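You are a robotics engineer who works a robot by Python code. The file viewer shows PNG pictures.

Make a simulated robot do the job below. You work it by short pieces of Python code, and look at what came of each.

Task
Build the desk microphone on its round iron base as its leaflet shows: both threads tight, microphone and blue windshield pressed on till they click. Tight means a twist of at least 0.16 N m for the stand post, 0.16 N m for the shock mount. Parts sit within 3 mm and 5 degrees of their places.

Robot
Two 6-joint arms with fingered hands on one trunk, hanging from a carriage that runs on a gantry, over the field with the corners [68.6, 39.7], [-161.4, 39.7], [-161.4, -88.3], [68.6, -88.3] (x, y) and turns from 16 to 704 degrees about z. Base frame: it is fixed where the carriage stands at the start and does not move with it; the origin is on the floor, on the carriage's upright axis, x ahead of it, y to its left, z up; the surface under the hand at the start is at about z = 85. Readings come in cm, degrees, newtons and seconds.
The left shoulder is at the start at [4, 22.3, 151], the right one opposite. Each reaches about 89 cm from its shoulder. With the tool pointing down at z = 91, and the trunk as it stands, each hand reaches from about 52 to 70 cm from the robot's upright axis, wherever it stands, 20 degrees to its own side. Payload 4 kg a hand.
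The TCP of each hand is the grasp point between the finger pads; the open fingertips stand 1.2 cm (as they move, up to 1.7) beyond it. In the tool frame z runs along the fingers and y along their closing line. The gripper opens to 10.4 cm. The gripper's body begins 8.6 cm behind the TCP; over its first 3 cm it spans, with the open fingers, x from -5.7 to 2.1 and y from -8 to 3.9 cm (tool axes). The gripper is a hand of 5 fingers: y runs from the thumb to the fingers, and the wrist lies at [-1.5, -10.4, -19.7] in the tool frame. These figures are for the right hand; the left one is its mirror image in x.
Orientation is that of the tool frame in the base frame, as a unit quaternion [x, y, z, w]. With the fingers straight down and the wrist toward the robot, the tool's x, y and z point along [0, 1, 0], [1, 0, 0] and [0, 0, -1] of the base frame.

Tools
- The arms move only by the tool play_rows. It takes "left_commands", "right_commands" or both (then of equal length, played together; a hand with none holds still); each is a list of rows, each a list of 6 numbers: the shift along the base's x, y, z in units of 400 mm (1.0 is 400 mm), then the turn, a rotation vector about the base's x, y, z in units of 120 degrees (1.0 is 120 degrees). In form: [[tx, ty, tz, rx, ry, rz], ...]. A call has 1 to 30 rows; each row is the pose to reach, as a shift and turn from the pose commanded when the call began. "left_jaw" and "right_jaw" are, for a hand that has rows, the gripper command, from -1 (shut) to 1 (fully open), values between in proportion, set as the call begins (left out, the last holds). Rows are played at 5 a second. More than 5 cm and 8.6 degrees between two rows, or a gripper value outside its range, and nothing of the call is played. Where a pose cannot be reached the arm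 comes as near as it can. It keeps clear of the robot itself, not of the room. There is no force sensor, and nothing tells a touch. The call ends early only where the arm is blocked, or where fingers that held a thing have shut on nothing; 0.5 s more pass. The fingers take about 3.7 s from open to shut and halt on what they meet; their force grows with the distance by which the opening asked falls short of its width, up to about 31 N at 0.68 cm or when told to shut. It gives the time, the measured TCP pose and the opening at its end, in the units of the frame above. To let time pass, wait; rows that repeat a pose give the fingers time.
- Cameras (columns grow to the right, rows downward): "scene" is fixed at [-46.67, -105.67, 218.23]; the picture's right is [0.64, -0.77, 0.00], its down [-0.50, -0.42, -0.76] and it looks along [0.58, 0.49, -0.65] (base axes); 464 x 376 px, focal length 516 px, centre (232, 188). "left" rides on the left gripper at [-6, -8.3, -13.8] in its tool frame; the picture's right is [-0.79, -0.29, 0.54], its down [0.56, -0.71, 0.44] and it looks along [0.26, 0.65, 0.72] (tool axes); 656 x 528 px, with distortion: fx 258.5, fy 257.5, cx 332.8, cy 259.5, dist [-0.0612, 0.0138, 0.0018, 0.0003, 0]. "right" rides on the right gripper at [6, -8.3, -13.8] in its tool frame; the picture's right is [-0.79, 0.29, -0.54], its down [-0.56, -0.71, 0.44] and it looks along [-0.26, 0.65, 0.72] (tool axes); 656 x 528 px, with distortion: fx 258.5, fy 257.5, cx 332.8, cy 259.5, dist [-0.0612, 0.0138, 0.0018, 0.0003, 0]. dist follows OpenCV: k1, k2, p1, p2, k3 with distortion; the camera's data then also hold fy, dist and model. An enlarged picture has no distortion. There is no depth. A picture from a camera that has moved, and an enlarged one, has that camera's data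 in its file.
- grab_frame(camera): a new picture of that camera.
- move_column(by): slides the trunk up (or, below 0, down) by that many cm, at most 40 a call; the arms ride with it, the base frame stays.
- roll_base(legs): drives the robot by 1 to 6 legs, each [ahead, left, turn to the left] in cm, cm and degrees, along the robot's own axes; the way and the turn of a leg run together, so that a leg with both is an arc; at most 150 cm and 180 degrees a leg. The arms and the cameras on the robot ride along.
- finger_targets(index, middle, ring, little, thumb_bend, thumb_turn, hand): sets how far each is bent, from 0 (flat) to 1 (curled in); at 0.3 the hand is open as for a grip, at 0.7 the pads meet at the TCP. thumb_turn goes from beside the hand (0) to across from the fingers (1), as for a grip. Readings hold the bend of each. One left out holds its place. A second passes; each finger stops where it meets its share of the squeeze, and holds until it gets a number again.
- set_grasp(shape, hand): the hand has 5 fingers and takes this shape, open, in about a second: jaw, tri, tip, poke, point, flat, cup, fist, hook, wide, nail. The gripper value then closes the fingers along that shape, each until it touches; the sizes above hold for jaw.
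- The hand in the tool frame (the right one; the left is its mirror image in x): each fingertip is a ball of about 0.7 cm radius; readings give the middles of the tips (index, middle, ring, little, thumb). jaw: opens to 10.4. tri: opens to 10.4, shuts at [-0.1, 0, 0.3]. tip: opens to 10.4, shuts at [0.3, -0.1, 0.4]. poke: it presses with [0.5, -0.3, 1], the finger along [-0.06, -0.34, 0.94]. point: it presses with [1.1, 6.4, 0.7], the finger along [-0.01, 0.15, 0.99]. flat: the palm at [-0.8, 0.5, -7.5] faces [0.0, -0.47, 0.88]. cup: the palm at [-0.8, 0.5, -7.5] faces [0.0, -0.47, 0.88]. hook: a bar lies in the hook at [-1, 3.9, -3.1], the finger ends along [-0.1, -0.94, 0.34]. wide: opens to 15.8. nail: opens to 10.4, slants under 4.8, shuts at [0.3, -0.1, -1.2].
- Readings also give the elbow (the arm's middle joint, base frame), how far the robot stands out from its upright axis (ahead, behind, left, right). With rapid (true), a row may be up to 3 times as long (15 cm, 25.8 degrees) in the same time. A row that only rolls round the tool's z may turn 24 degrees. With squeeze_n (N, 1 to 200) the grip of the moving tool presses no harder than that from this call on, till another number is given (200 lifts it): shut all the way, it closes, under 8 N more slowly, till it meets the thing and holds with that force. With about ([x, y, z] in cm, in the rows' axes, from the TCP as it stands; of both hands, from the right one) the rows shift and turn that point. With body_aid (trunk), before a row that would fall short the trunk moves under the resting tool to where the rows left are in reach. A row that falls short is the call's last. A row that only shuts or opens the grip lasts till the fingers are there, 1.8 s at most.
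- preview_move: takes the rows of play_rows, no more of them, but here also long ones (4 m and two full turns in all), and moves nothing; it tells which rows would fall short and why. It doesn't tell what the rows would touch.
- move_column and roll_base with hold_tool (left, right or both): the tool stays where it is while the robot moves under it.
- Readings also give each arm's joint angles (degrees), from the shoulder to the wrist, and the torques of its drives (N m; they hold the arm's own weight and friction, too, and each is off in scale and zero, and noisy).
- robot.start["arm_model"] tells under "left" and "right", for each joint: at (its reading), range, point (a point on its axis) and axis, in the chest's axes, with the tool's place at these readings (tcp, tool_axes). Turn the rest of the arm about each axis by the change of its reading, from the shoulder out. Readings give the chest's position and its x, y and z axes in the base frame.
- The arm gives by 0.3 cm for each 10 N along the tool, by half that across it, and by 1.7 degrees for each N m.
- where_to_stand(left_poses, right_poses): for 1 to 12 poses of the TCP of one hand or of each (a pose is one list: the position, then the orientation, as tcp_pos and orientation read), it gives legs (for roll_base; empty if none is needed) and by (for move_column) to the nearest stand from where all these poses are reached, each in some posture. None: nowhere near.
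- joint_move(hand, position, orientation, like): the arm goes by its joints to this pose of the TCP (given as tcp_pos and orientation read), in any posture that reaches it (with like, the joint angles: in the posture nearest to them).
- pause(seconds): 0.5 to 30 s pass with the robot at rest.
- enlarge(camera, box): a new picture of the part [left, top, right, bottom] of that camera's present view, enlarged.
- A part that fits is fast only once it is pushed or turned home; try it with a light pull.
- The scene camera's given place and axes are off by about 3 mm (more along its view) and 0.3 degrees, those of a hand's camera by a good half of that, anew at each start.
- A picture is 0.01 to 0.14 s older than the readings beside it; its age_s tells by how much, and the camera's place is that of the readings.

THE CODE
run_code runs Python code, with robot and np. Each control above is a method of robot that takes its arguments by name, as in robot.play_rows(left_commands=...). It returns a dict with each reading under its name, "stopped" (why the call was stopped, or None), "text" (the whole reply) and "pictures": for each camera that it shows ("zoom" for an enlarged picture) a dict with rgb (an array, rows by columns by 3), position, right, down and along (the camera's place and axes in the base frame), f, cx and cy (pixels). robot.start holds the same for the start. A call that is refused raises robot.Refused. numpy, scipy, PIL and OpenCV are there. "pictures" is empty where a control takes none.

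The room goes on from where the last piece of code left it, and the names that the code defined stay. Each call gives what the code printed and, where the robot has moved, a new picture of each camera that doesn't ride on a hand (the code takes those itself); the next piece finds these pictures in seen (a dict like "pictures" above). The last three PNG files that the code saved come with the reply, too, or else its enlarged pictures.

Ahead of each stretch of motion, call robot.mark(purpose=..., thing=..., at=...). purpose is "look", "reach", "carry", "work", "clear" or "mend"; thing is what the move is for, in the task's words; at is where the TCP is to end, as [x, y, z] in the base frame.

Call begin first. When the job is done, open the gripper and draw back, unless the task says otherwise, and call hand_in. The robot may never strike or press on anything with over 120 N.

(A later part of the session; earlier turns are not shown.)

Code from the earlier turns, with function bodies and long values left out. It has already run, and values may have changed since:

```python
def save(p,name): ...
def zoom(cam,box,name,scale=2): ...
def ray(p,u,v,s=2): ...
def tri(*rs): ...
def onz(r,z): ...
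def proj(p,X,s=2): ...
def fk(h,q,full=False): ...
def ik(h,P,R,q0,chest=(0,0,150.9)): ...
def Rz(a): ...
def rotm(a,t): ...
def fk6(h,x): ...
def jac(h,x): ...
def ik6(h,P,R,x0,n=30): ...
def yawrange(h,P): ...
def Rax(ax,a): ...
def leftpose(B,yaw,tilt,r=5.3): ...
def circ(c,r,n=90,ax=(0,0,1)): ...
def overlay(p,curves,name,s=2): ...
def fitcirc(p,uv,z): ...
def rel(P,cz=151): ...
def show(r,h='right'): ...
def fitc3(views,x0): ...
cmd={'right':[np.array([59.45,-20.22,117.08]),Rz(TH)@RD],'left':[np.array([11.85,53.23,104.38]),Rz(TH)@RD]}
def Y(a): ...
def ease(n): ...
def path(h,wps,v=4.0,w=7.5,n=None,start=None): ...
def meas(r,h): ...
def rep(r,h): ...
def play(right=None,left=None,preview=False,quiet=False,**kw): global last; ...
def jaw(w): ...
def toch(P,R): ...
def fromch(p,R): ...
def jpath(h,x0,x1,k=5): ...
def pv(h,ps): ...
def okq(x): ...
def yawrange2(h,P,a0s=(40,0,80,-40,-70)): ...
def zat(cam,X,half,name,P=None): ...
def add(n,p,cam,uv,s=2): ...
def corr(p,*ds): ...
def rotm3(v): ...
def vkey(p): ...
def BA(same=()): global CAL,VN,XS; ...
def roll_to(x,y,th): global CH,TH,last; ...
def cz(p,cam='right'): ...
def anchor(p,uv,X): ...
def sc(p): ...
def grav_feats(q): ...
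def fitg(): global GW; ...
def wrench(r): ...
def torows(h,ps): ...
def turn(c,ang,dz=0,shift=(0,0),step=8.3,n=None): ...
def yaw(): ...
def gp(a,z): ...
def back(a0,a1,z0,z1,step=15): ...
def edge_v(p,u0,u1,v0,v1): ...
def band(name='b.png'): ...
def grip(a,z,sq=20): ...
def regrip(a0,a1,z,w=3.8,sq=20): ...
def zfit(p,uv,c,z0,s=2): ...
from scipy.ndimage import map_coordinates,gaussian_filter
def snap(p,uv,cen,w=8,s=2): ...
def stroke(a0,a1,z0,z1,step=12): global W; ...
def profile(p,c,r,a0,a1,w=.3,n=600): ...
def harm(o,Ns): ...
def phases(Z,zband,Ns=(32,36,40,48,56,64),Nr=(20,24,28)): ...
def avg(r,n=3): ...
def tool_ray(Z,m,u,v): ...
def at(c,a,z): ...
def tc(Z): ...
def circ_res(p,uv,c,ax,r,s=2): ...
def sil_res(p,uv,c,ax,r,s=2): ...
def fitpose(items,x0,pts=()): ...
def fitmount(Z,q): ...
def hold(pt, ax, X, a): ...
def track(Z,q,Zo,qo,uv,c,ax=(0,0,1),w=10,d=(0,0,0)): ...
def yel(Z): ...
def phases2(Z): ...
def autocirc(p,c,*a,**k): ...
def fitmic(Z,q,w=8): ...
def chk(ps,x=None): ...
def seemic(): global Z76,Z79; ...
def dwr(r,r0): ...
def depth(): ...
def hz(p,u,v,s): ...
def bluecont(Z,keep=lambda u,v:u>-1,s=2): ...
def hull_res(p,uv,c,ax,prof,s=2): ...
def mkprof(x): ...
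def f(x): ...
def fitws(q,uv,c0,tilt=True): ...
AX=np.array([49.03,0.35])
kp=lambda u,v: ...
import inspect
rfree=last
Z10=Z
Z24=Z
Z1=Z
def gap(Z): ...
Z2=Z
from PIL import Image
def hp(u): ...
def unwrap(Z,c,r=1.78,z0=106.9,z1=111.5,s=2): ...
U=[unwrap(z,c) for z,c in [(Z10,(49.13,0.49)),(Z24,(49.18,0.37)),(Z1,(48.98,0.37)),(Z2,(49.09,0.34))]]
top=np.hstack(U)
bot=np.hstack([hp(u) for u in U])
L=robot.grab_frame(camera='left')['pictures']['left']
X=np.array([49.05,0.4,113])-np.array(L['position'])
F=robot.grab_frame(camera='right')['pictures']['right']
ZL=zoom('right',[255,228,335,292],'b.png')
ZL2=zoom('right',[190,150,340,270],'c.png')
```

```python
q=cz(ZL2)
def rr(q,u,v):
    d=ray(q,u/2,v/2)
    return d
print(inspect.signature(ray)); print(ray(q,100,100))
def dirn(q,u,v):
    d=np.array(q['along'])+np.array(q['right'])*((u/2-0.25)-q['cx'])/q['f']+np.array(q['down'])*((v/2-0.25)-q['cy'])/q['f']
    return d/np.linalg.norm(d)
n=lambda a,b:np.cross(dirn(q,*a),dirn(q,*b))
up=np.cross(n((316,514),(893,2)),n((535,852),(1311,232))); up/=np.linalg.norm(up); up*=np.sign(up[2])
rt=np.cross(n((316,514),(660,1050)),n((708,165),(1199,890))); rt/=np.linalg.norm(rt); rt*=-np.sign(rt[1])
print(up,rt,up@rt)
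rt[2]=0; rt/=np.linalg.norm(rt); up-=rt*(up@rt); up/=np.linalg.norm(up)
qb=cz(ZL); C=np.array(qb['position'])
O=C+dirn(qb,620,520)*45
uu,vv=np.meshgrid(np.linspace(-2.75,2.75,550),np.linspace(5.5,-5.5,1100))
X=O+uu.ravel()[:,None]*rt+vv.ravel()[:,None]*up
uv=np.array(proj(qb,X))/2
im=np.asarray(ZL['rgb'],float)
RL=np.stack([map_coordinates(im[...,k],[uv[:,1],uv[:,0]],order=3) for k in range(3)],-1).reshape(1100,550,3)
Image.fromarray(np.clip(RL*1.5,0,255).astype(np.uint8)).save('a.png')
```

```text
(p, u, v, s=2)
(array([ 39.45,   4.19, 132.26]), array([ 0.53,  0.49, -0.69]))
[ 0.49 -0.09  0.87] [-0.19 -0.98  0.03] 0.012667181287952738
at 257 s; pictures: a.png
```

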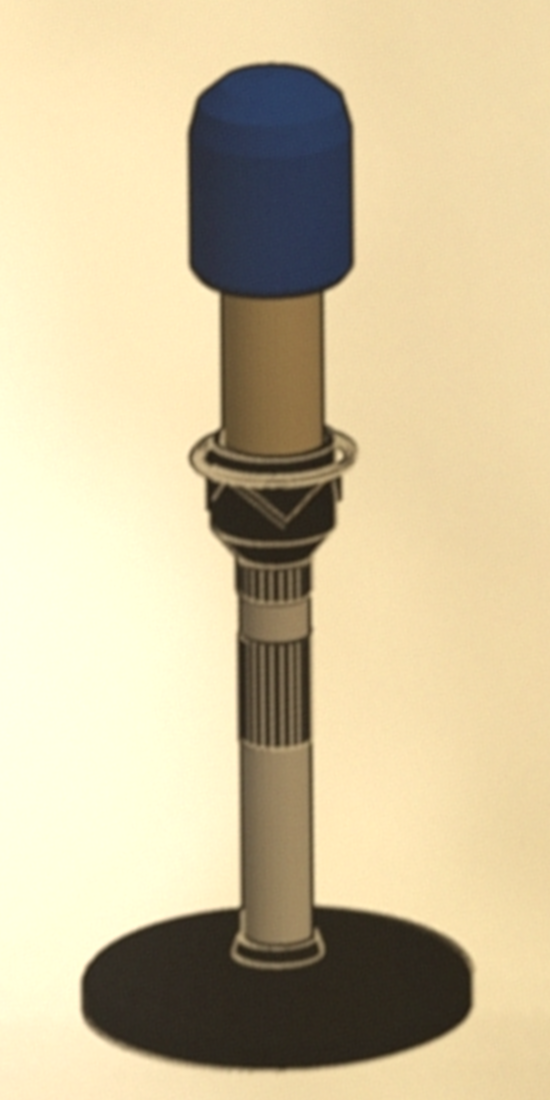

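```python
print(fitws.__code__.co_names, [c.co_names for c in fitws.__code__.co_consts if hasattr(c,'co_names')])
for k in ('PROF','WP','WPROF','prof'):
    if k in globals(): print(k,globals()[k])
Image.fromarray(np.clip(RL[40:560,150:400]*1.7,0,255).astype(np.uint8)).resize((625,1300),Image.BICUBIC).save('a.png')
g=RL.mean(2)
col=lambda y0,y1,x:np.round(g[y0:y1,x-4:x+5].mean(1)).astype(int)
print('top',list(zip(range(56,72),col(56,72,271))))
print('wsb',list(zip(range(288,304),col(288,304,272))))
print('rim',list(zip(range(448,492),col(448,492,273))))
print('boss',list(zip(range(938,972),col(938,972,277))))
```

```text
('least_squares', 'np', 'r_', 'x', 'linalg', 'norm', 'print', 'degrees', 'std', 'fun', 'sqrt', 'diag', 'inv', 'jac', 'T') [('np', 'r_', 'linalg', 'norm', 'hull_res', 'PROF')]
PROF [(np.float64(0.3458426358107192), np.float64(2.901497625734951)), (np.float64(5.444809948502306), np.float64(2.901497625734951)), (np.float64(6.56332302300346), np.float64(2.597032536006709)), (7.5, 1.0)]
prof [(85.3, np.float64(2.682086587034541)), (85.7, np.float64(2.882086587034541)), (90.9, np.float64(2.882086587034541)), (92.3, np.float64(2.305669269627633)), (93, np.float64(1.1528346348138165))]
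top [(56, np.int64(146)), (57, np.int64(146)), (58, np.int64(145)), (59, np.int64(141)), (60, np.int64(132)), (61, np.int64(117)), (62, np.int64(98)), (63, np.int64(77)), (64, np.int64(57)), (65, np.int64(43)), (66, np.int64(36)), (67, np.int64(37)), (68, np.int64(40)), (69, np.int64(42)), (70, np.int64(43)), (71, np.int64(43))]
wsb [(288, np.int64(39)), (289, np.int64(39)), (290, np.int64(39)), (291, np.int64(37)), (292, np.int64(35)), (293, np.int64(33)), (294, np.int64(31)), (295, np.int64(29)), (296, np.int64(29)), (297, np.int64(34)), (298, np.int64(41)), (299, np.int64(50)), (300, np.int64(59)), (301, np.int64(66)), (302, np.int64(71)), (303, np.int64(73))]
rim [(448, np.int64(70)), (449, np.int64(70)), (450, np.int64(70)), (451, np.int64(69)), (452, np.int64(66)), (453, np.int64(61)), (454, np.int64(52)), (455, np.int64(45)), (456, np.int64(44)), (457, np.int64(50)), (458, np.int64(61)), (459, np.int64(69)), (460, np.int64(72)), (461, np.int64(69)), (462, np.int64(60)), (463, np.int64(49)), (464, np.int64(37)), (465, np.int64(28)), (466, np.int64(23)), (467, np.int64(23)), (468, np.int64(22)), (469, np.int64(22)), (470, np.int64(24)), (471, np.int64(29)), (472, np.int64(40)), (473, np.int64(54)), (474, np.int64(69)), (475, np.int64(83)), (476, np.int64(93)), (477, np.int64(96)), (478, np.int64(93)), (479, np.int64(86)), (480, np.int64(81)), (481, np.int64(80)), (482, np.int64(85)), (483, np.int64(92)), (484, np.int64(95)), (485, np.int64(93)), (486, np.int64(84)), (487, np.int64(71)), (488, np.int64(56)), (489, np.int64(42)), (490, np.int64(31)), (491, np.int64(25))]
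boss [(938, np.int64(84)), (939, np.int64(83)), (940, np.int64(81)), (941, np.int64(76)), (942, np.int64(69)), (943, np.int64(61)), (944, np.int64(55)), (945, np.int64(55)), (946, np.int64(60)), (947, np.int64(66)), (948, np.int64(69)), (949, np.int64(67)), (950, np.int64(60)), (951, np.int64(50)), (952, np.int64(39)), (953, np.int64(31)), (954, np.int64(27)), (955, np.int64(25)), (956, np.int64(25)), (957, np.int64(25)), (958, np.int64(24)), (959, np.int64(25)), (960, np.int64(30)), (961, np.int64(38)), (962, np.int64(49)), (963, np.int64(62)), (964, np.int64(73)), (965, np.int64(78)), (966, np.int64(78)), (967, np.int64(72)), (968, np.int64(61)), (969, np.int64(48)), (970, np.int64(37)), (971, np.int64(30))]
at 257 s; pictures: a.png
```

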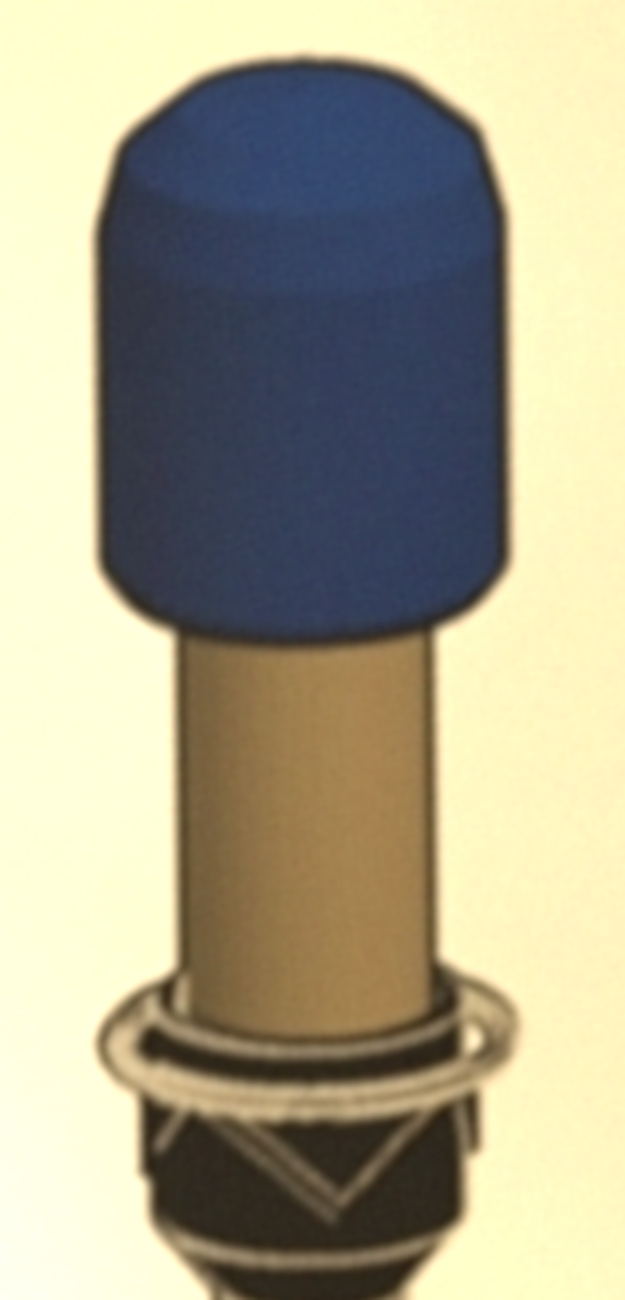

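```python
P0,R0=cmd['right'][0].copy(),cmd['right'][1].copy()
robot.mark(purpose='mend',thing='blue windshield',at=[49.15,0.6,124.0])
ps=[(P0+[0,0,z],R0) for z in [0.4,1.2,2.3,3.4,4.4,5.1,5.5]]
t=pv('right',ps); print(t)
if t.startswith('every'):
    r=play(ps)
    print(dwr(last,rfree)); rup=last
    Z=zoom('right',[200,240,425,421],'a.png')
    q=cz(Z)
    print(fitws(q,bluecont(Z,kp),[*AX,119.5]))
    Zw=zoom('right',[235,240,425,393],'c.png')
    print(fitws(cz(Zw),bluecont(Zw,kp),[*AX,119.6]))
    Zm=zoom('right',[195,305,310,398],'b.png'); qm=cz(Zm)
    for nm,z,r_ in (('mesh',113.87,1.82),('rim',106.9,2.21),('collar',87.5,1.58)):
        a=autocirc(qm,[49.0,0.4,z],r_,-75,75,w=16); a=autocirc(qm,a[0],a[1],-75,75,w=8); print(nm,a[0],a[1])
```

```text
every row is in reach
right t 259.0 stop None pos [ 48.79   0.59 123.83] err [ 0.07 -0.23 -0.2 ] rot err [ 0.03  0.03 -0.17] w 4.18 
   q [29.0, -5.8, 0.0, 105.1, -27.6, -100.8, 22.9] tau [15.6, -0.48, -0.12, 5.97, -0.89, 0.54, 0.07] chest [-8.6, -25.22, 151.07]
   hand pushes F [ 0.16  0.08 -0.51] M [-0.05  0.13 -0.  ] sdMz 0.09 dtau [ 0.35  0.39 -0.54  0.1  -0.18 -0.01]
[ 0.16 -0.08 -0.51  0.07  0.12 -0.  ]
  ws bottom [ 48.62   0.24 119.56] tilt [0.9  0.28] rms 0.046 sd [0.01 0.01 0.02 0.24 0.12]
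(array([ 48.62,   0.24, 119.56]), array([0.02, 0.  , 1.  ]))
  ws bottom [ 48.62   0.25 119.58] tilt [0.71 0.27] rms 0.006 sd [0.   0.   0.02 0.23 0.05]
(array([ 48.62,   0.25, 119.58]), array([0.01, 0.  , 1.  ]))
mesh [ 48.98   0.31 113.87] 1.822594851841381
rim [ 48.95   0.31 106.9 ] 2.2397635858023244
collar [48.91  0.3  87.5 ] 1.5984557809027171
at 259 s; pictures: scene, a.png, c.png, b.png
```

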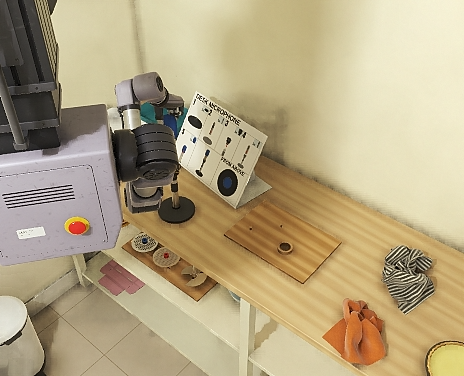

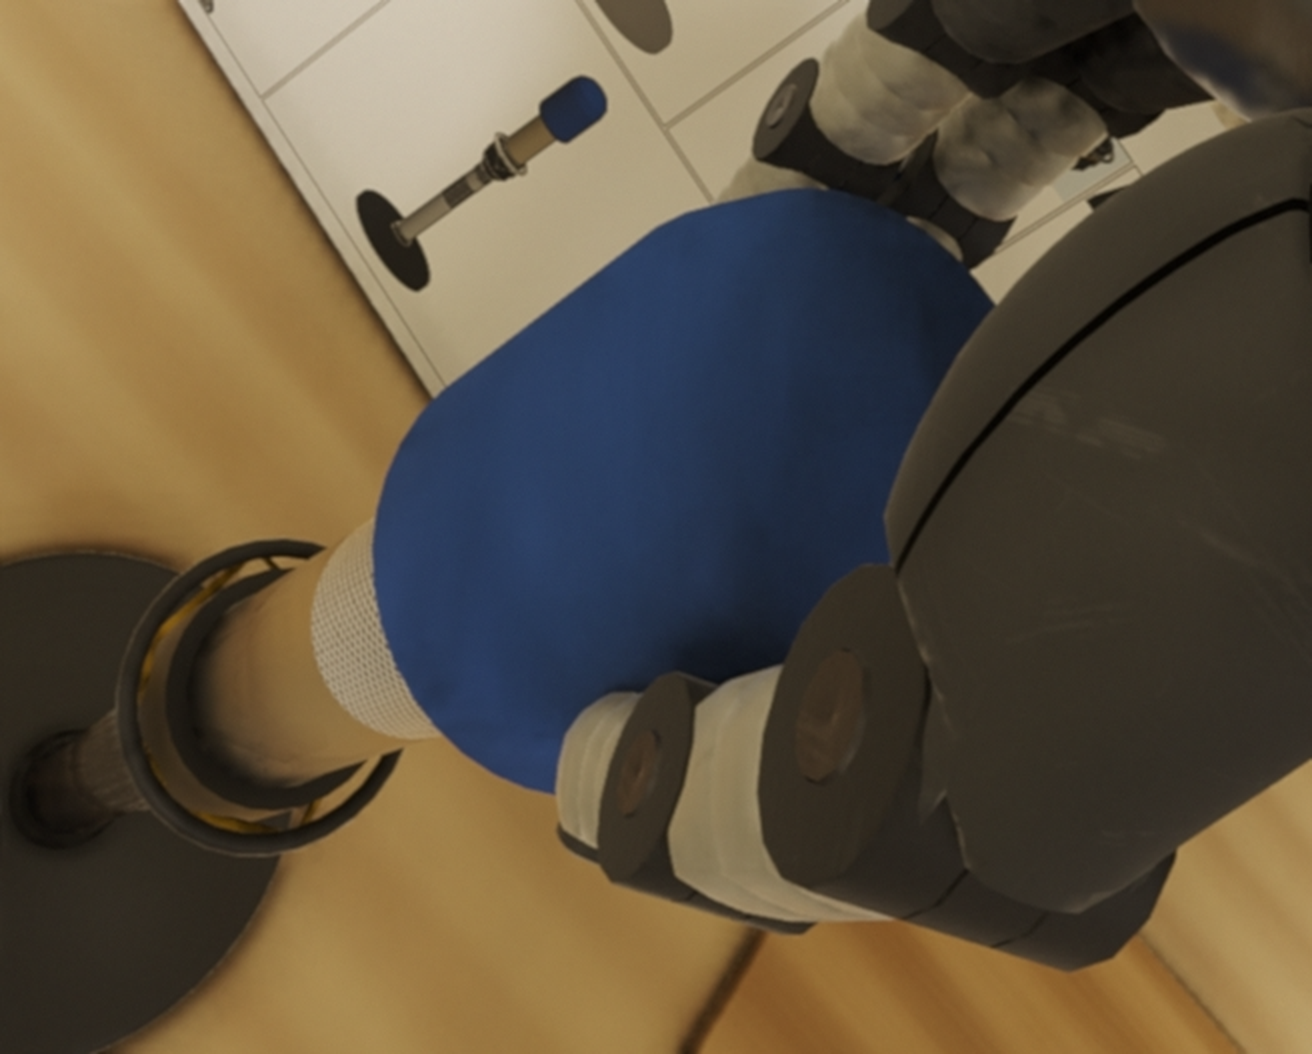

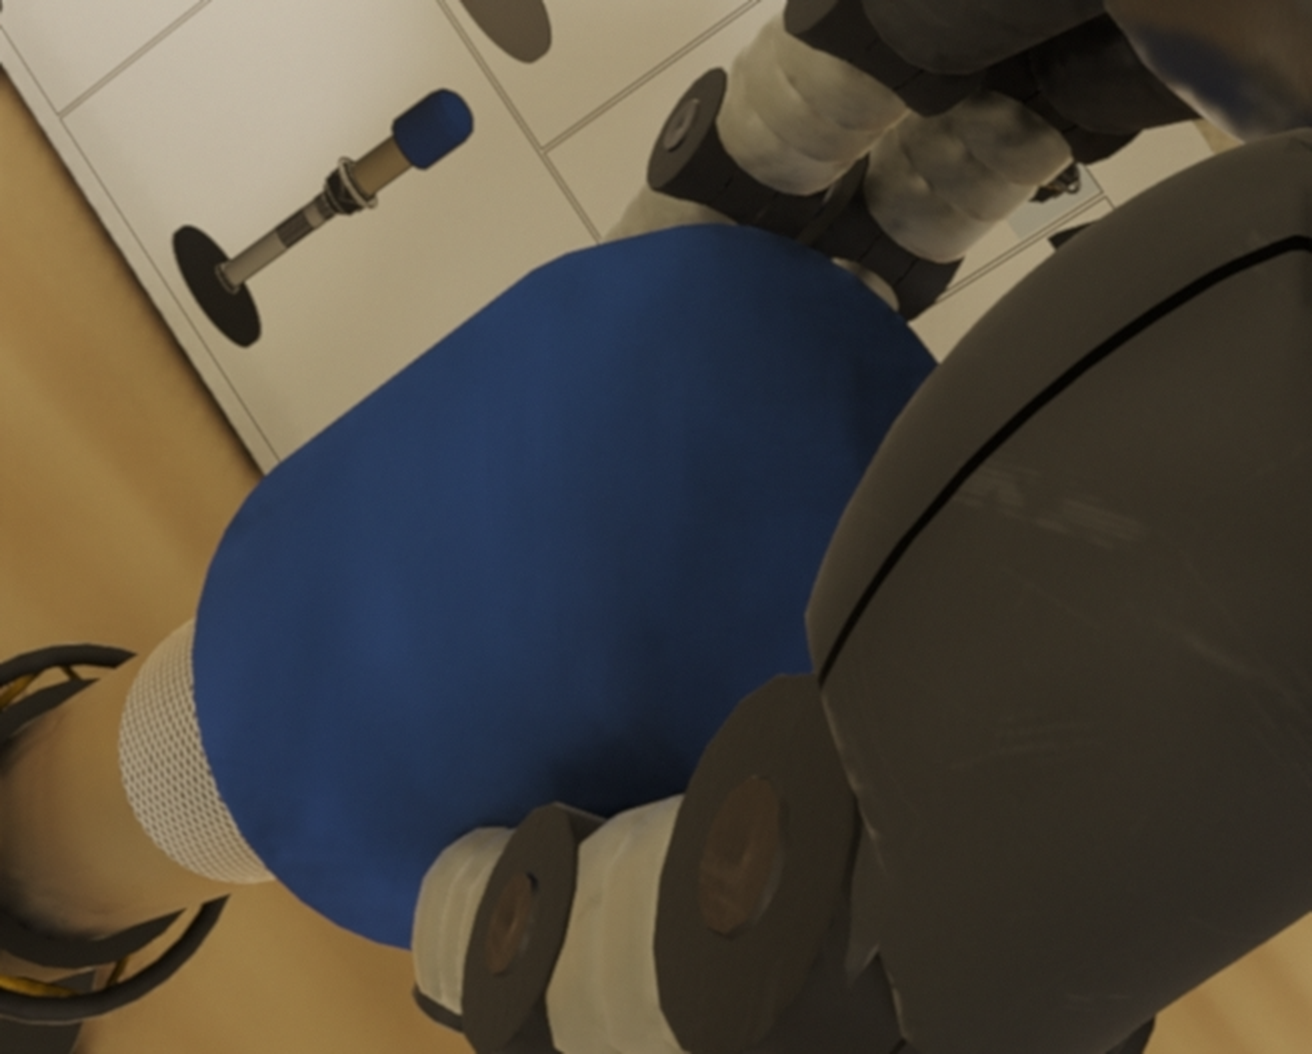

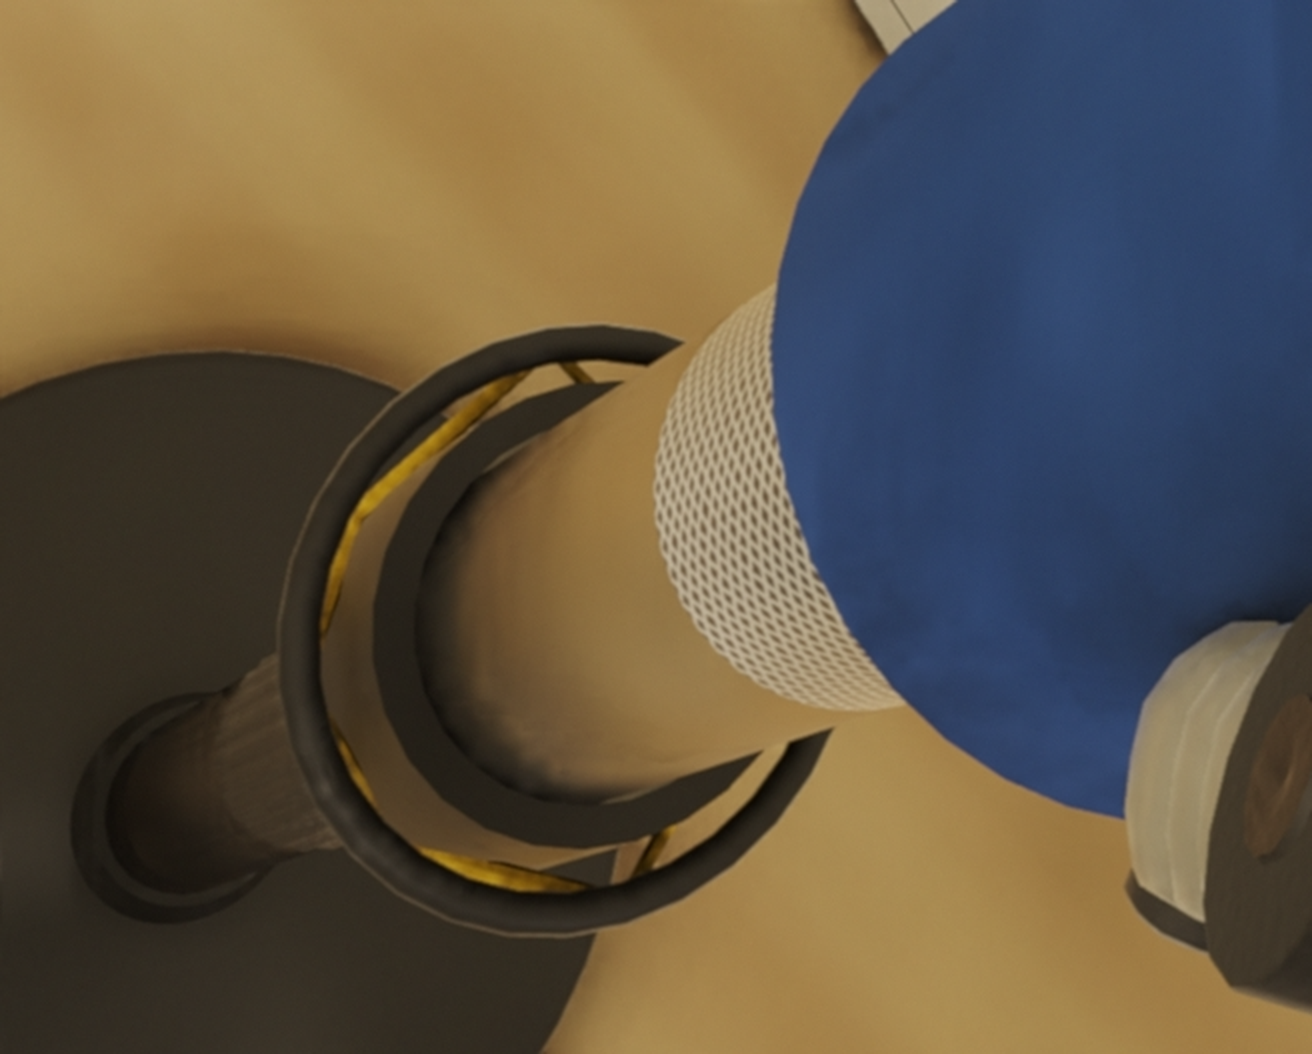

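```python
SN=[]
def snapall(tag):
    d=dict(tag=tag,r=last,cmd=cmd['right'][0].copy())
    for k,b in dict(leaf=[215,130,390,271],board=[300,390,460,519],tray=[130,50,300,187],mount=[195,305,310,398],ws=[235,240,425,393]).items():
        d[k]=robot.enlarge(camera='right',box=b)['pictures']['zoom']
    d['all']=zoom('right',[200,240,425,421],'a.png')
    SN.append(d)
    w=fitws(cz(d['ws']),bluecont(d['ws'],kp),[*AX,last['right_tcp_pos'][2]-4.2])
    qm=cz(d['mount'])
    for nm,z,r_ in (('rim',106.9,2.23),('collar',87.5,1.59)):
        a=autocirc(qm,[49.0,0.4,z],r_,-75,75,w=16); a=autocirc(qm,a[0],a[1],-75,75,w=8); print(nm,a[0],round(a[1],3))
    return d
P0,R0=cmd['right'][0].copy(),cmd['right'][1].copy()
d=np.array([0.22,0.03,0])
robot.mark(purpose='mend',thing='blue windshield',at=[49.2,0.6,118.1])
ps=[(P0+d*k+[0,0,z],R0) for k,z in [(0.3,0.6),(0.7,0.9),(1,0.6),(1,0.0),(1,-0.7),(1,-1.5),(1,-2.4),(1,-3.3),(1,-4.2),(1,-5.0),(1,-5.55),(1,-5.85)]]
t=pv('right',ps); print(t)
if t.startswith('every'):
    r=play(ps)
    print(dwr(last,rfree), cmd['right'][0])
    snapall('near')
```

```text
every row is in reach
right t 261.9 stop None pos [ 49.29   0.75 118.06] err [ 0.35 -0.1  -0.12] rot err [ 0.03  0.03 -0.24] w 4.18 
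   q [23.5, -4.9, 0.0, 101.3, -26.1, -92.4, 26.9] tau [14.43, 0.13, -0.55, 7.38, -1.09, 0.63, 0.0] chest [-8.6, -25.22, 151.07]
   hand pushes F [ 0.22 -0.71  0.03] M [0.08 0.1  0.14] sdMz 0.09 dtau [-0.05  0.78  0.17  0.08 -0.07 -0.07]
[-0.44 -0.61  0.03  0.13 -0.    0.14] [ 48.94   0.85 118.18]
  ws bottom [ 49.05   0.46 113.93] tilt [0.73 0.37] rms 0.006 sd [0.   0.   0.02 0.24 0.06]
rim [ 49.04   0.42 106.9 ] 2.263
collar [48.96  0.43 87.5 ] 1.601
at 262 s; pictures: scene, a.png
```

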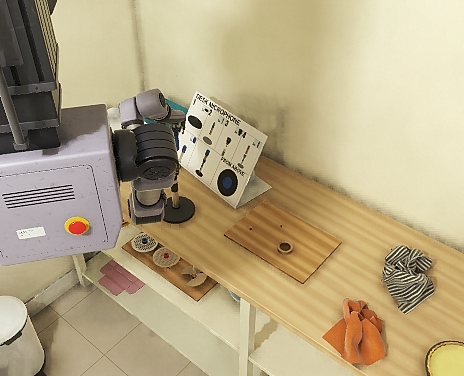

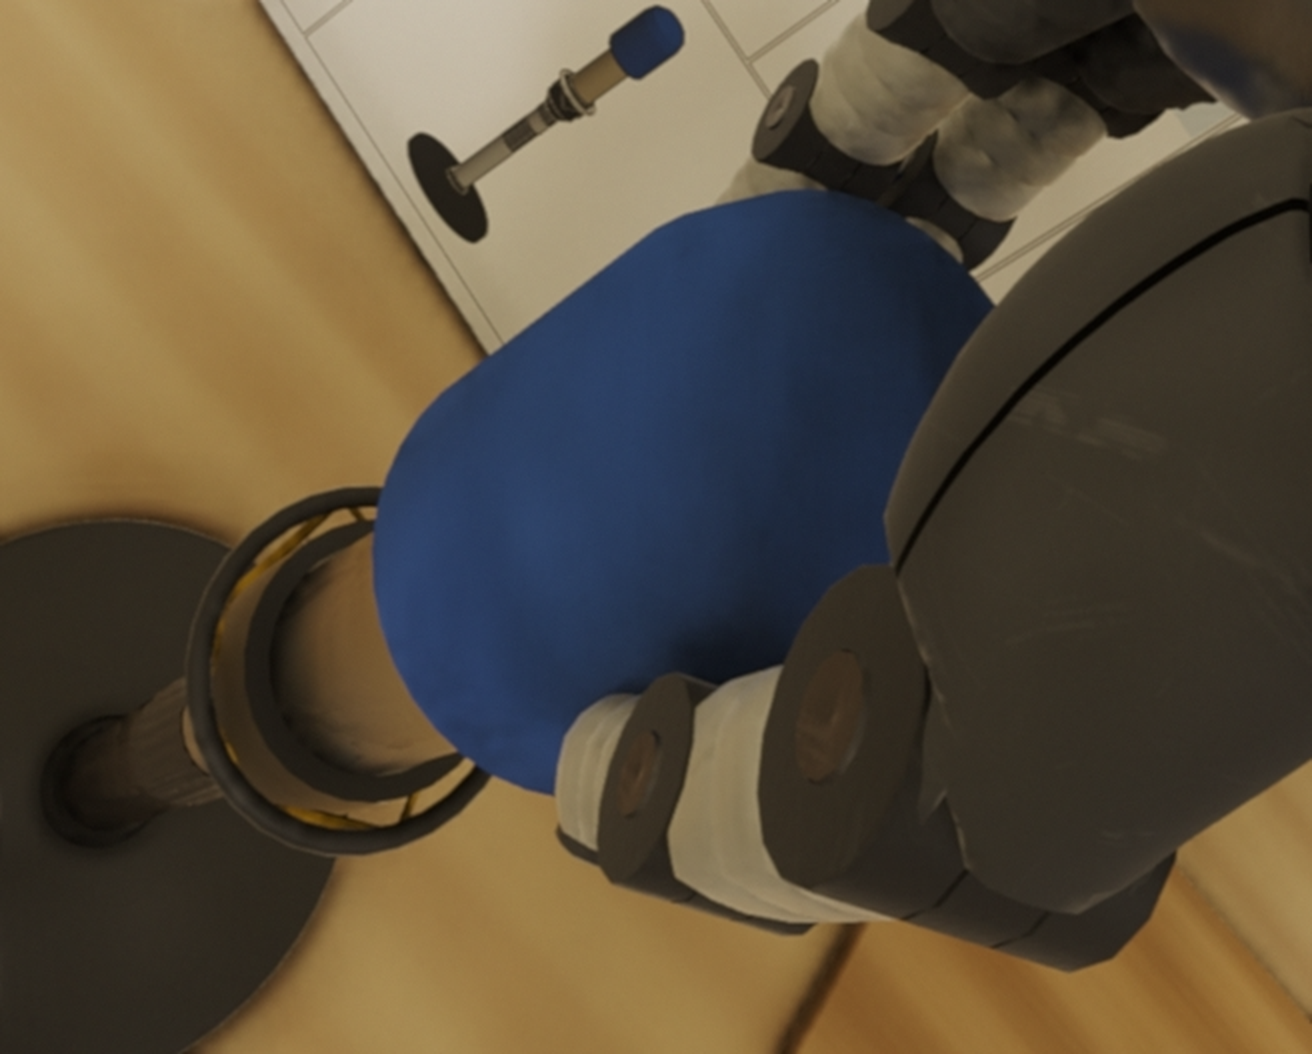

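```python
P0,R0=cmd['right'][0].copy(),cmd['right'][1].copy()
rnear=last
robot.mark(purpose='work',thing='blue windshield',at=[49.2,0.7,117.3])
for zs in ([0.2,0.35],[0.5,0.62],[0.78,0.9],[1.1,1.25]):
    play([(P0+[0,0,-z],R0) for z in zs])
    dwr(last,rnear)
    snapall('p%.2f'%zs[-1])
```

```text
right t 262.5 stop None pos [ 49.25   0.76 117.8 ] err [ 0.31 -0.09 -0.03] rot err [ 0.12 -0.04 -0.24] w 4.18 
   q [23.2, -4.9, 0.0, 101.1, -26.1, -92.1, 27.0] tau [14.29, 0.13, -0.41, 7.02, -0.97, 0.73, 0.04] chest [-8.6, -25.22, 151.06]
   hand pushes F [ 0.79  0.75 -1.09] M [-0.01  0.01 -0.02] sdMz 0.09 dtau [-0.11  0.   -0.42  0.12  0.08  0.03]
  ws bottom [ 49.05   0.33 113.59] tilt [0.52 0.38] rms 0.008 sd [0.   0.   0.02 0.23 0.06]
rim [ 49.02   0.32 106.9 ] 2.254
collar [48.95  0.35 87.5 ] 1.596
right t 263.4 stop None pos [ 49.3    0.69 117.68] err [ 0.36 -0.16  0.12] rot err [ 0.12 -0.04 -0.24] w 4.18 
   q [22.9, -4.9, 0.0, 101.1, -26.1, -91.7, 27.2] tau [13.29, -0.04, 0.03, 6.5, -0.82, 0.64, 0.11] chest [-8.59, -25.22, 151.07]
   hand pushes F [ 1.06  1.17 -2.93] M [ 0.01 -0.01 -0.1 ] sdMz 0.09 dtau [-1.03 -0.17 -0.94  0.28  0.01  0.11]
  ws bottom [ 49.02   0.29 113.38] tilt [ 0.64 -0.1 ] rms 0.007 sd [0.   0.   0.02 0.25 0.06]
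rim [ 49.02   0.29 106.9 ] 2.256
collar [48.95  0.33 87.5 ] 1.594
right t 264.1 stop None pos [ 49.35   0.75 117.51] err [ 0.41 -0.1   0.23] rot err [ 0.13 -0.04 -0.33] w 4.22 
   q [22.8, -4.9, 0.0, 101.0, -26.1, -91.5, 27.3] tau [10.95, -0.72, 0.12, 4.69, -0.63, 0.3, -0.03] chest [-8.57, -25.21, 151.07]
   hand pushes F [ 1.7   1.15 -7.6 ] M [-0.09 -0.11 -0.08] sdMz 0.09 dtau [-3.35 -0.85 -2.76  0.47 -0.33 -0.03]
  ws bottom [ 48.99   0.42 113.38] tilt [ 0.66 -0.05] rms 0.007 sd [0.   0.   0.02 0.24 0.06]
rim [ 49.03   0.4  106.9 ] 2.255
collar [48.96  0.42 87.5 ] 1.596
right t 264.7 stop None pos [ 49.37   0.75 117.48] err [ 0.43 -0.1   0.55] rot err [ 0.22 -0.1  -0.33] w 4.22 
   q [22.7, -4.9, 0.0, 101.1, -26.1, -91.4, 27.3] tau [9.79, 0.26, -0.1, 3.53, -0.22, 0.0, -0.02] chest [-8.56, -25.2, 151.08]
   hand pushes F [  2.97   1.18 -11.04] M [-0.02  0.07 -0.04] sdMz 0.09 dtau [-4.47  0.13 -3.91  0.88 -0.62 -0.02]
  ws bottom [ 49.01   0.42 113.36] tilt [ 0.79 -0.11] rms 0.007 sd [0.   0.   0.02 0.25 0.06]
rim [ 49.04   0.4  106.9 ] 2.254
collar [48.97  0.42 87.5 ] 1.596
at 265 s; pictures: scene, a.png
```

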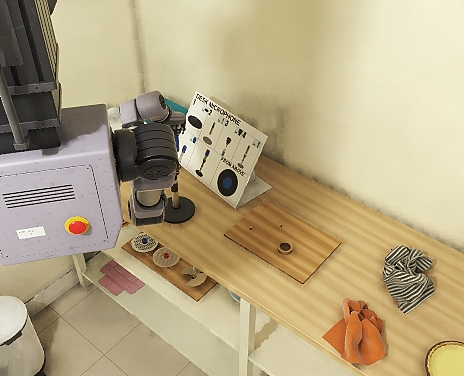

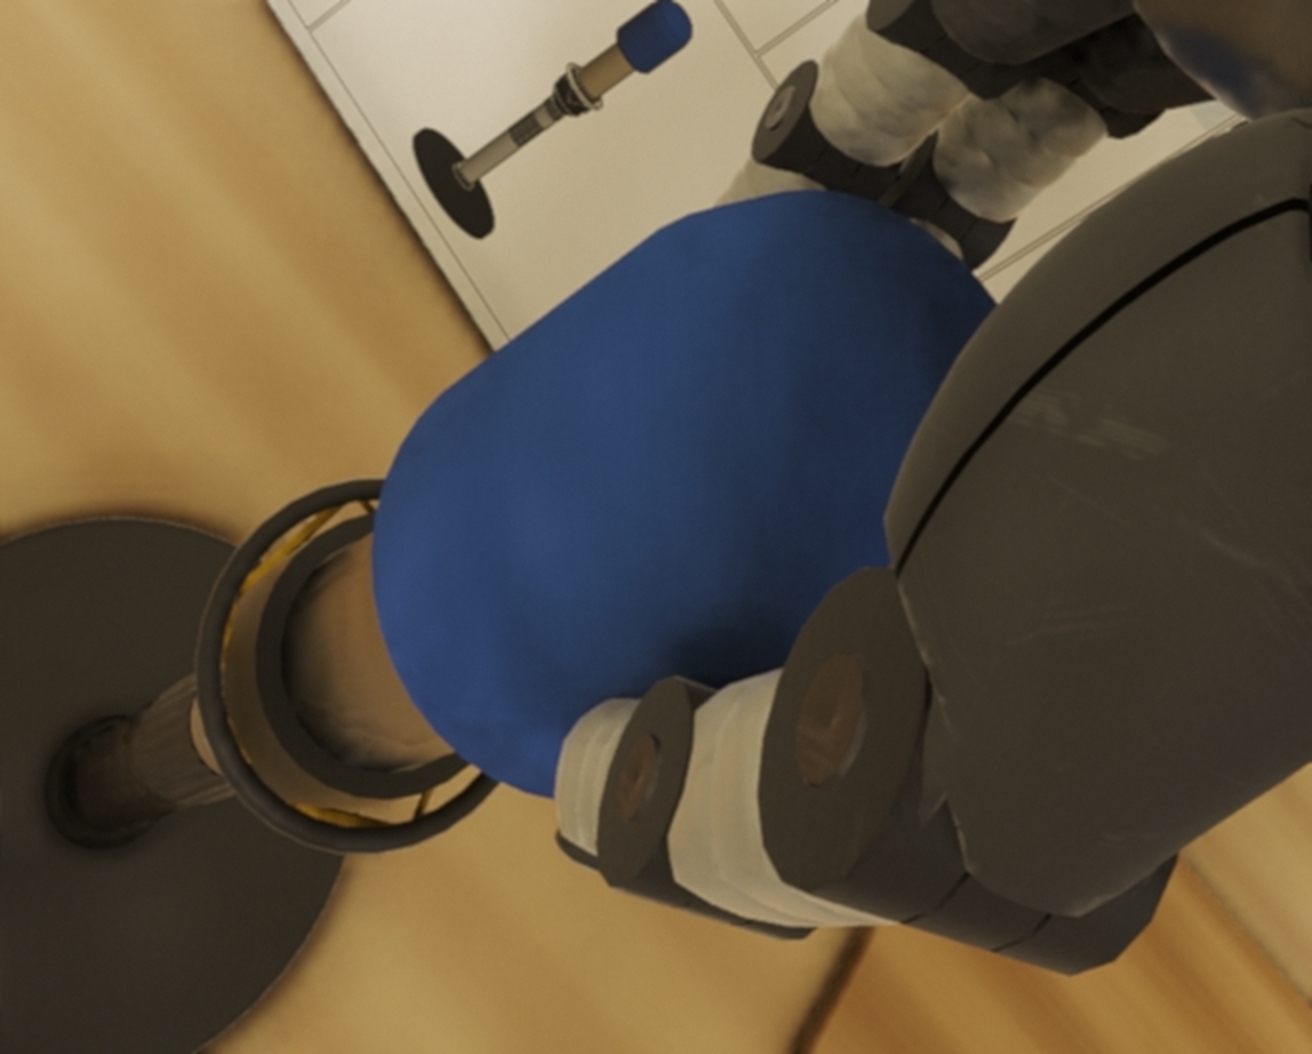

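```python
for zs in ([1.5,1.8,2.0],[2.3,2.6,2.8]):
    play([(P0+[-0.07*(z-1.25),0,-z],R0) for z in zs])
    W_=dwr(last,rnear)
    snapall('p%.2f'%zs[-1])
    print(last['right_fingertips'])
    if last['stopped']: break
```

```text
right t 265.6 stop None pos [ 49.37   0.78 117.36] err [ 0.48 -0.07  1.18] rot err [ 0.31 -0.17 -0.33] w 4.34 
   q [22.6, -4.8, 0.0, 100.7, -26.0, -91.0, 27.7] tau [3.06, -0.81, -0.43, -1.31, 0.96, -0.79, -0.13] chest [-8.57, -25.14, 151.02]
   hand pushes F [  5.25   2.73 -25.3 ] M [-0.03 -0.03 -0.03] sdMz 0.09 dtau [-11.21  -0.97  -8.78   2.08  -1.41  -0.12]
  ws bottom [ 49.02   0.38 113.29] tilt [0.64 0.02] rms 0.009 sd [0.   0.   0.02 0.26 0.06]
rim [ 49.02   0.37 106.9 ] 2.251
collar [48.95  0.37 87.5 ] 1.594
[[0.81, 2.5, 0.37], [-1.0, 2.49, 0.33], [-2.7, -0.43, -6.59], [-4.35, -0.66, -7.05], [-0.21, -3.85, 0.26]]
right t 266.5 stop None pos [ 49.46   0.92 117.12] err [0.63 0.07 1.74] rot err [ 0.36 -0.49 -0.49] w 4.47 
   q [22.4, -5.1, 0.0, 100.4, -26.5, -90.2, 28.0] tau [-1.6, -2.92, -0.07, -5.0, 2.11, -1.43, -0.11] chest [-8.41, -25.08, 151.04]
   hand pushes F [  5.43   5.31 -35.3 ] M [-0.11 -0.14 -0.13] sdMz 0.09 dtau [-15.79  -2.98 -12.44   3.22  -2.    -0.1 ]
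  ws bottom [ 49.09   0.42 113.4 ] tilt [0.77 0.22] rms 0.008 sd [0.   0.   0.02 0.27 0.07]
rim [ 49.13   0.38 106.9 ] 2.262
collar [49.05  0.36 87.5 ] 1.599
[[0.81, 2.4, 0.25], [-0.93, 2.42, 0.2], [-2.7, -0.43, -6.59], [-4.35, -0.66, -7.05], [-0.2, -3.89, 0.21]]
at 267 s; pictures: scene, a.png
```

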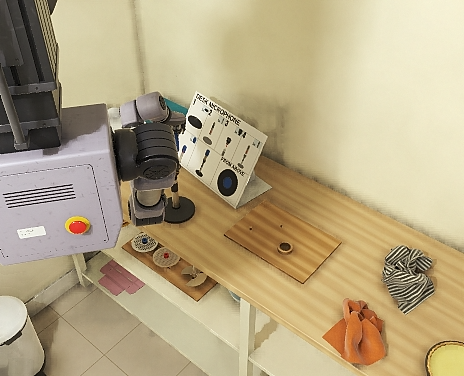

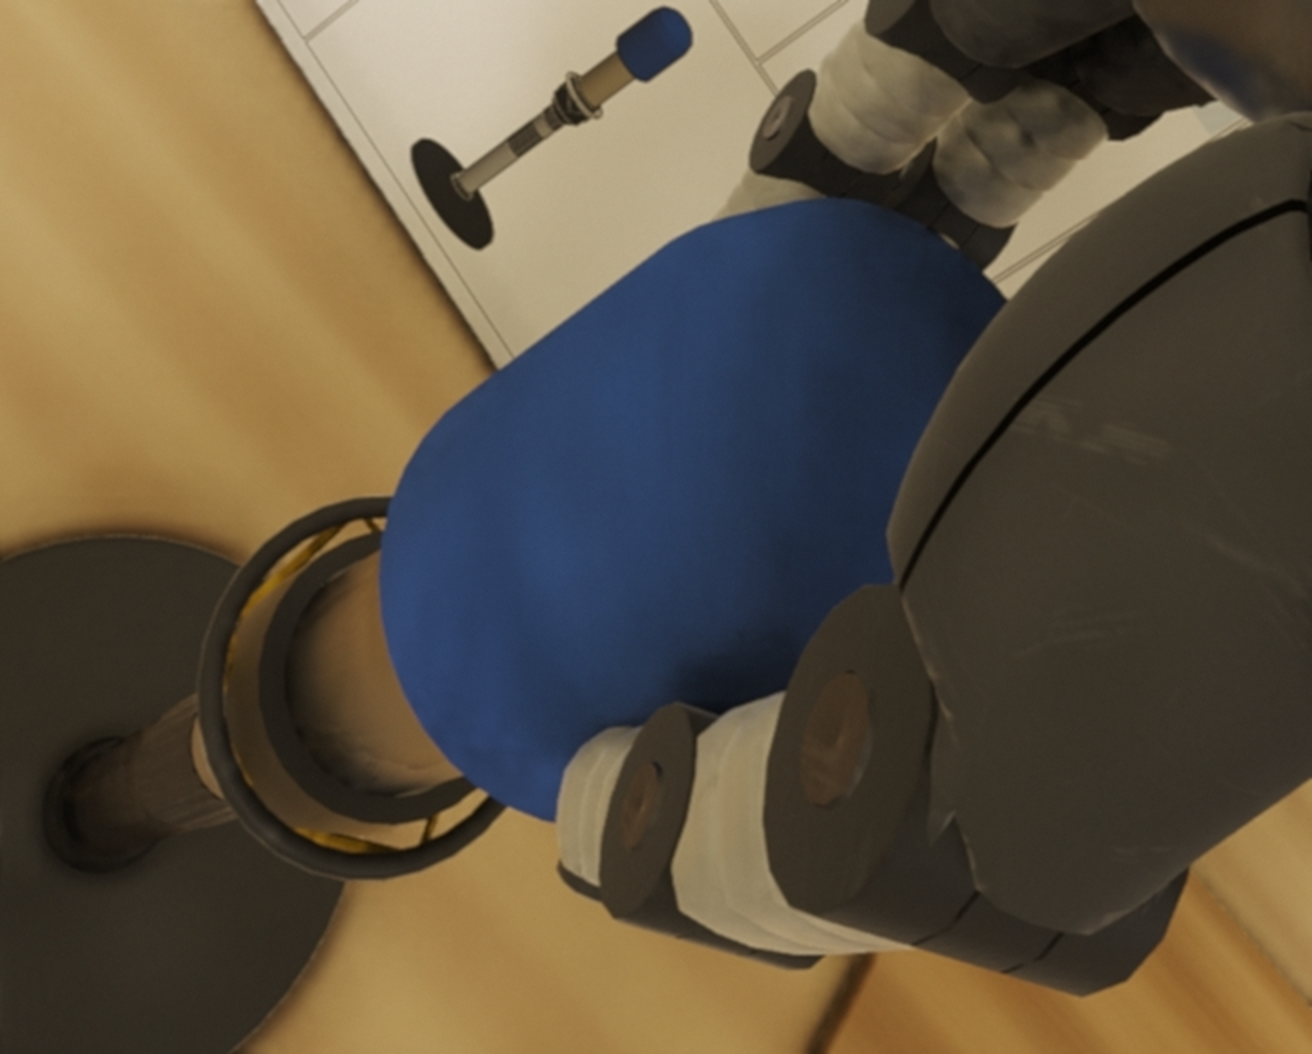

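```python
import cv2, io, contextlib
from scipy.optimize import least_squares
def gray(Z):
    g=np.asarray(Z['rgb'],float).mean(2); g=np.log(g+8); g=gaussian_filter(g,0.8)-gaussian_filter(g,8)
    return np.clip(128+g*160,0,255).astype(np.uint8)
def rays(q,uv):
    uv=np.asarray(uv,float)
    d=np.array(q['along'])+np.outer((uv[:,0]-q['cx'])/q['f'],q['right'])+np.outer((uv[:,1]-q['cy'])/q['f'],q['down'])
    return d/np.linalg.norm(d,axis=1)[:,None]
REF=SN[3]
nl=np.cross(rt,up); Lp=XS['leaf']
def feats(k):
    Z=REF[k]; q=cz(Z); g=gray(Z); C=np.array(q['position'])
    p=cv2.goodFeaturesToTrack(g,120,0.06,10,blockSize=7).reshape(-1,2)
    d=rays(q,p)
    if k=='leaf':
        X=C+d*(((Lp-C)@nl)/(d@nl))[:,None]
    else:
        z={'board':86.5,'tray':88,'mount':106.3}[k]
        X=C+d*((z-C[2])/d[:,2])[:,None]
    ok=np.ones(len(p),bool)
    if k=='mount': ok=(np.linalg.norm(X[:,:2]-[49.03,0.4],axis=1)<3.0)
    return p[ok],X[ok]
FT={k:feats(k) for k in ('leaf','board','tray','mount')}
ims=[]
for k in FT:
    im=np.asarray(REF[k]['rgb'],np.uint8).copy()
    for u,v in FT[k][0]: cv2.circle(im,(int(u),int(v)),4,(255,0,0),1)
    ims.append(cv2.resize(im,(656,528)))
Image.fromarray(np.vstack([np.hstack(ims[:2]),np.hstack(ims[2:])])).save('a.png')
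```

```text
at 267 s; pictures: a.png
```

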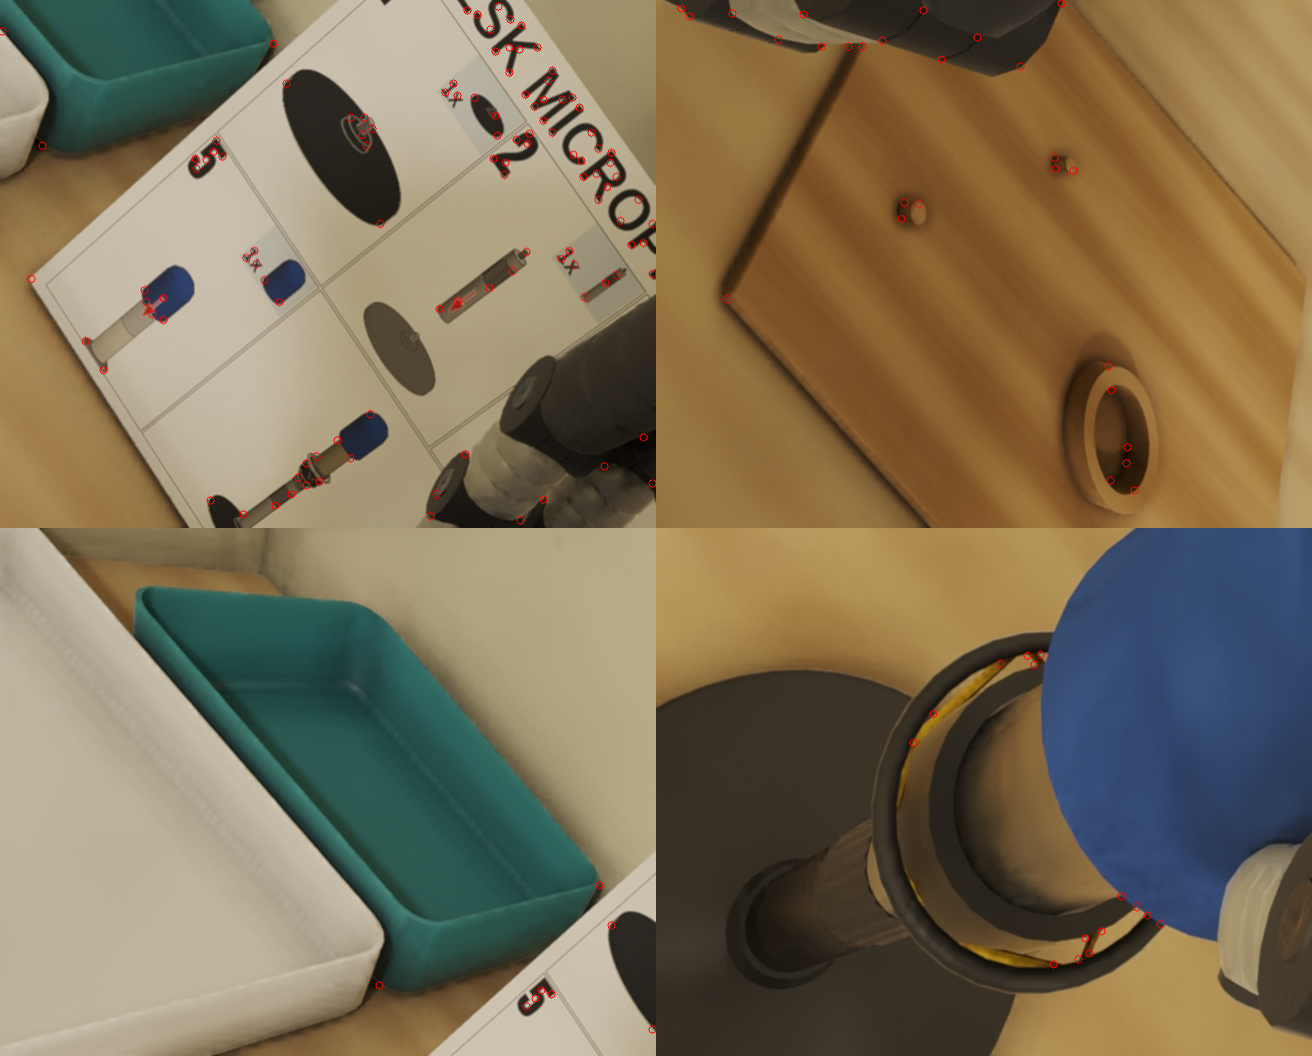

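```python
def keep(k,f):
    p,X=FT[k]; m=f(p[:,0],p[:,1]); FT[k]=(p[m],X[m])
keep('leaf',lambda u,v:(v>20)&(v<505)&(u<635)&~((u>410)&(v>340))&~((u<290)&(v<135))&~((u<60)&(v<200)))
keep('board',lambda u,v:v>120)
q=cz(REF['mount']); C=np.array(q['position'])
pm=np.array([(345,136),(277,186),(258,215),(245,275),(397,436),(423,431),(433,425),(345,420),(250,345),(300,150)],np.float32)
d_=rays(q,pm); FT['mount']=(pm,C+d_*((106.3-C[2])/d_[:,2])[:,None])
q=cz(REF['tray']); pm=np.array([(140,62),(590,355),(380,455),(375,405)],np.float32)
d_=rays(q,pm); FT['tray']=(pm,C+d_*((np.array([90,90,86,89])-C[2])/d_[:,2])[:,None])
def moved(q,x):
    R=rotm3(x[3:]); o=dict(q)
    for k in ('right','down','along'): o[k]=R@np.array(q[k])
    o['position']=np.array(q['position'])+x[:3]; return o
def reg(S):
    T={}
    for k in FT:
        p,X=FT[k]
        p1,st,e=cv2.calcOpticalFlowPyrLK(gray(REF[k]),gray(S[k]),p.astype(np.float32),None,winSize=(25,25),maxLevel=3)
        m=st.ravel()==1; T[k]=(X[m],p1[m])
    def res(x):
        o=[]
        for k,(X,p1) in T.items():
            q=moved(cz(REF[k]),x); D=X-q['position']; z=D@q['along']
            w={'leaf':0.5,'mount':1,'board':1,'tray':1}[k]
            o+=[w*(q['cx']+q['f']*(D@q['right'])/z-p1[:,0]),w*(q['cy']+q['f']*(D@q['down'])/z-p1[:,1])]
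        return np.concatenate(o)
    s=least_squares(res,np.zeros(6),loss='soft_l1',f_scale=0.2)
    uv=bluecont(S['ws'],kp)
    with contextlib.redirect_stdout(io.StringIO()):
        w=fitws(moved(cz(REF['ws']),s.x),uv,[*AX,113.4]); wh=fitws(cz(REF['ws']),uv,[*AX,113.4]); F=dwr(S['r'],rnear)
    print(S['tag'],'cmd %.2f'%S['cmd'][2],'Fz %.1f'%F[2],'cam',np.round(s.x[:3]*10,1),'mm | ws',np.round((w[0]-[49,0.4,113.38])*10,2),'tilt',np.round(np.degrees(w[1][:2]),2),'| in hand',np.round((wh[0]-[49,0.4,113.38])*10,2),'med res %.2f'%np.median(np.abs(s.fun)))
    return s.x,w,wh
for S in SN: reg(S)
```

```text
near cmd 118.18 Fz 0.0 cam [0.1 0.4 5.5] mm | ws [0.42 0.28 4.92] tilt [0.65 0.32] | in hand [ 0.34  0.14 -0.64] med res 0.03
p0.35 cmd 117.83 Fz -1.1 cam [0.  0.3 3.3] mm | ws [0.3  0.19 2.83] tilt [0.46 0.41] | in hand [ 0.34  0.1  -0.47] med res 0.02
p0.62 cmd 117.56 Fz -2.9 cam [-0.1  0.   0.9] mm | ws [0.05 0.27 0.55] tilt [ 0.6  -0.05] | in hand [ 0.17  0.39 -0.38] med res 0.02
p0.90 cmd 117.28 Fz -7.6 cam [-0. -0. -0.] mm | ws [-0.12  0.21  0.  ] tilt [ 0.66 -0.05] | in hand [-0.12  0.24  0.01] med res 0.01
p1.25 cmd 116.93 Fz -11.0 cam [-0.1 -0.3 -0.5] mm | ws [-0.11  0.12 -0.22] tilt [ 0.77 -0.11] | in hand [-0.27  0.17  0.17] med res 0.02
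p2.00 cmd 116.18 Fz -25.3 cam [ 1.2  0.5 -1.9] mm | ws [-0.03  0.26 -0.06] tilt [0.59 0.02] | in hand [-1.67 -0.69  1.75] med res 0.02
p2.80 cmd 115.38 Fz -35.3 cam [ 0.9  1.7 -4.8] mm | ws [-0.44  0.41 -0.47] tilt [0.65 0.14] | in hand [-2.75 -1.81  3.7 ] med res 0.05
at 267 s; pictures: none, as the robot has not moved
```

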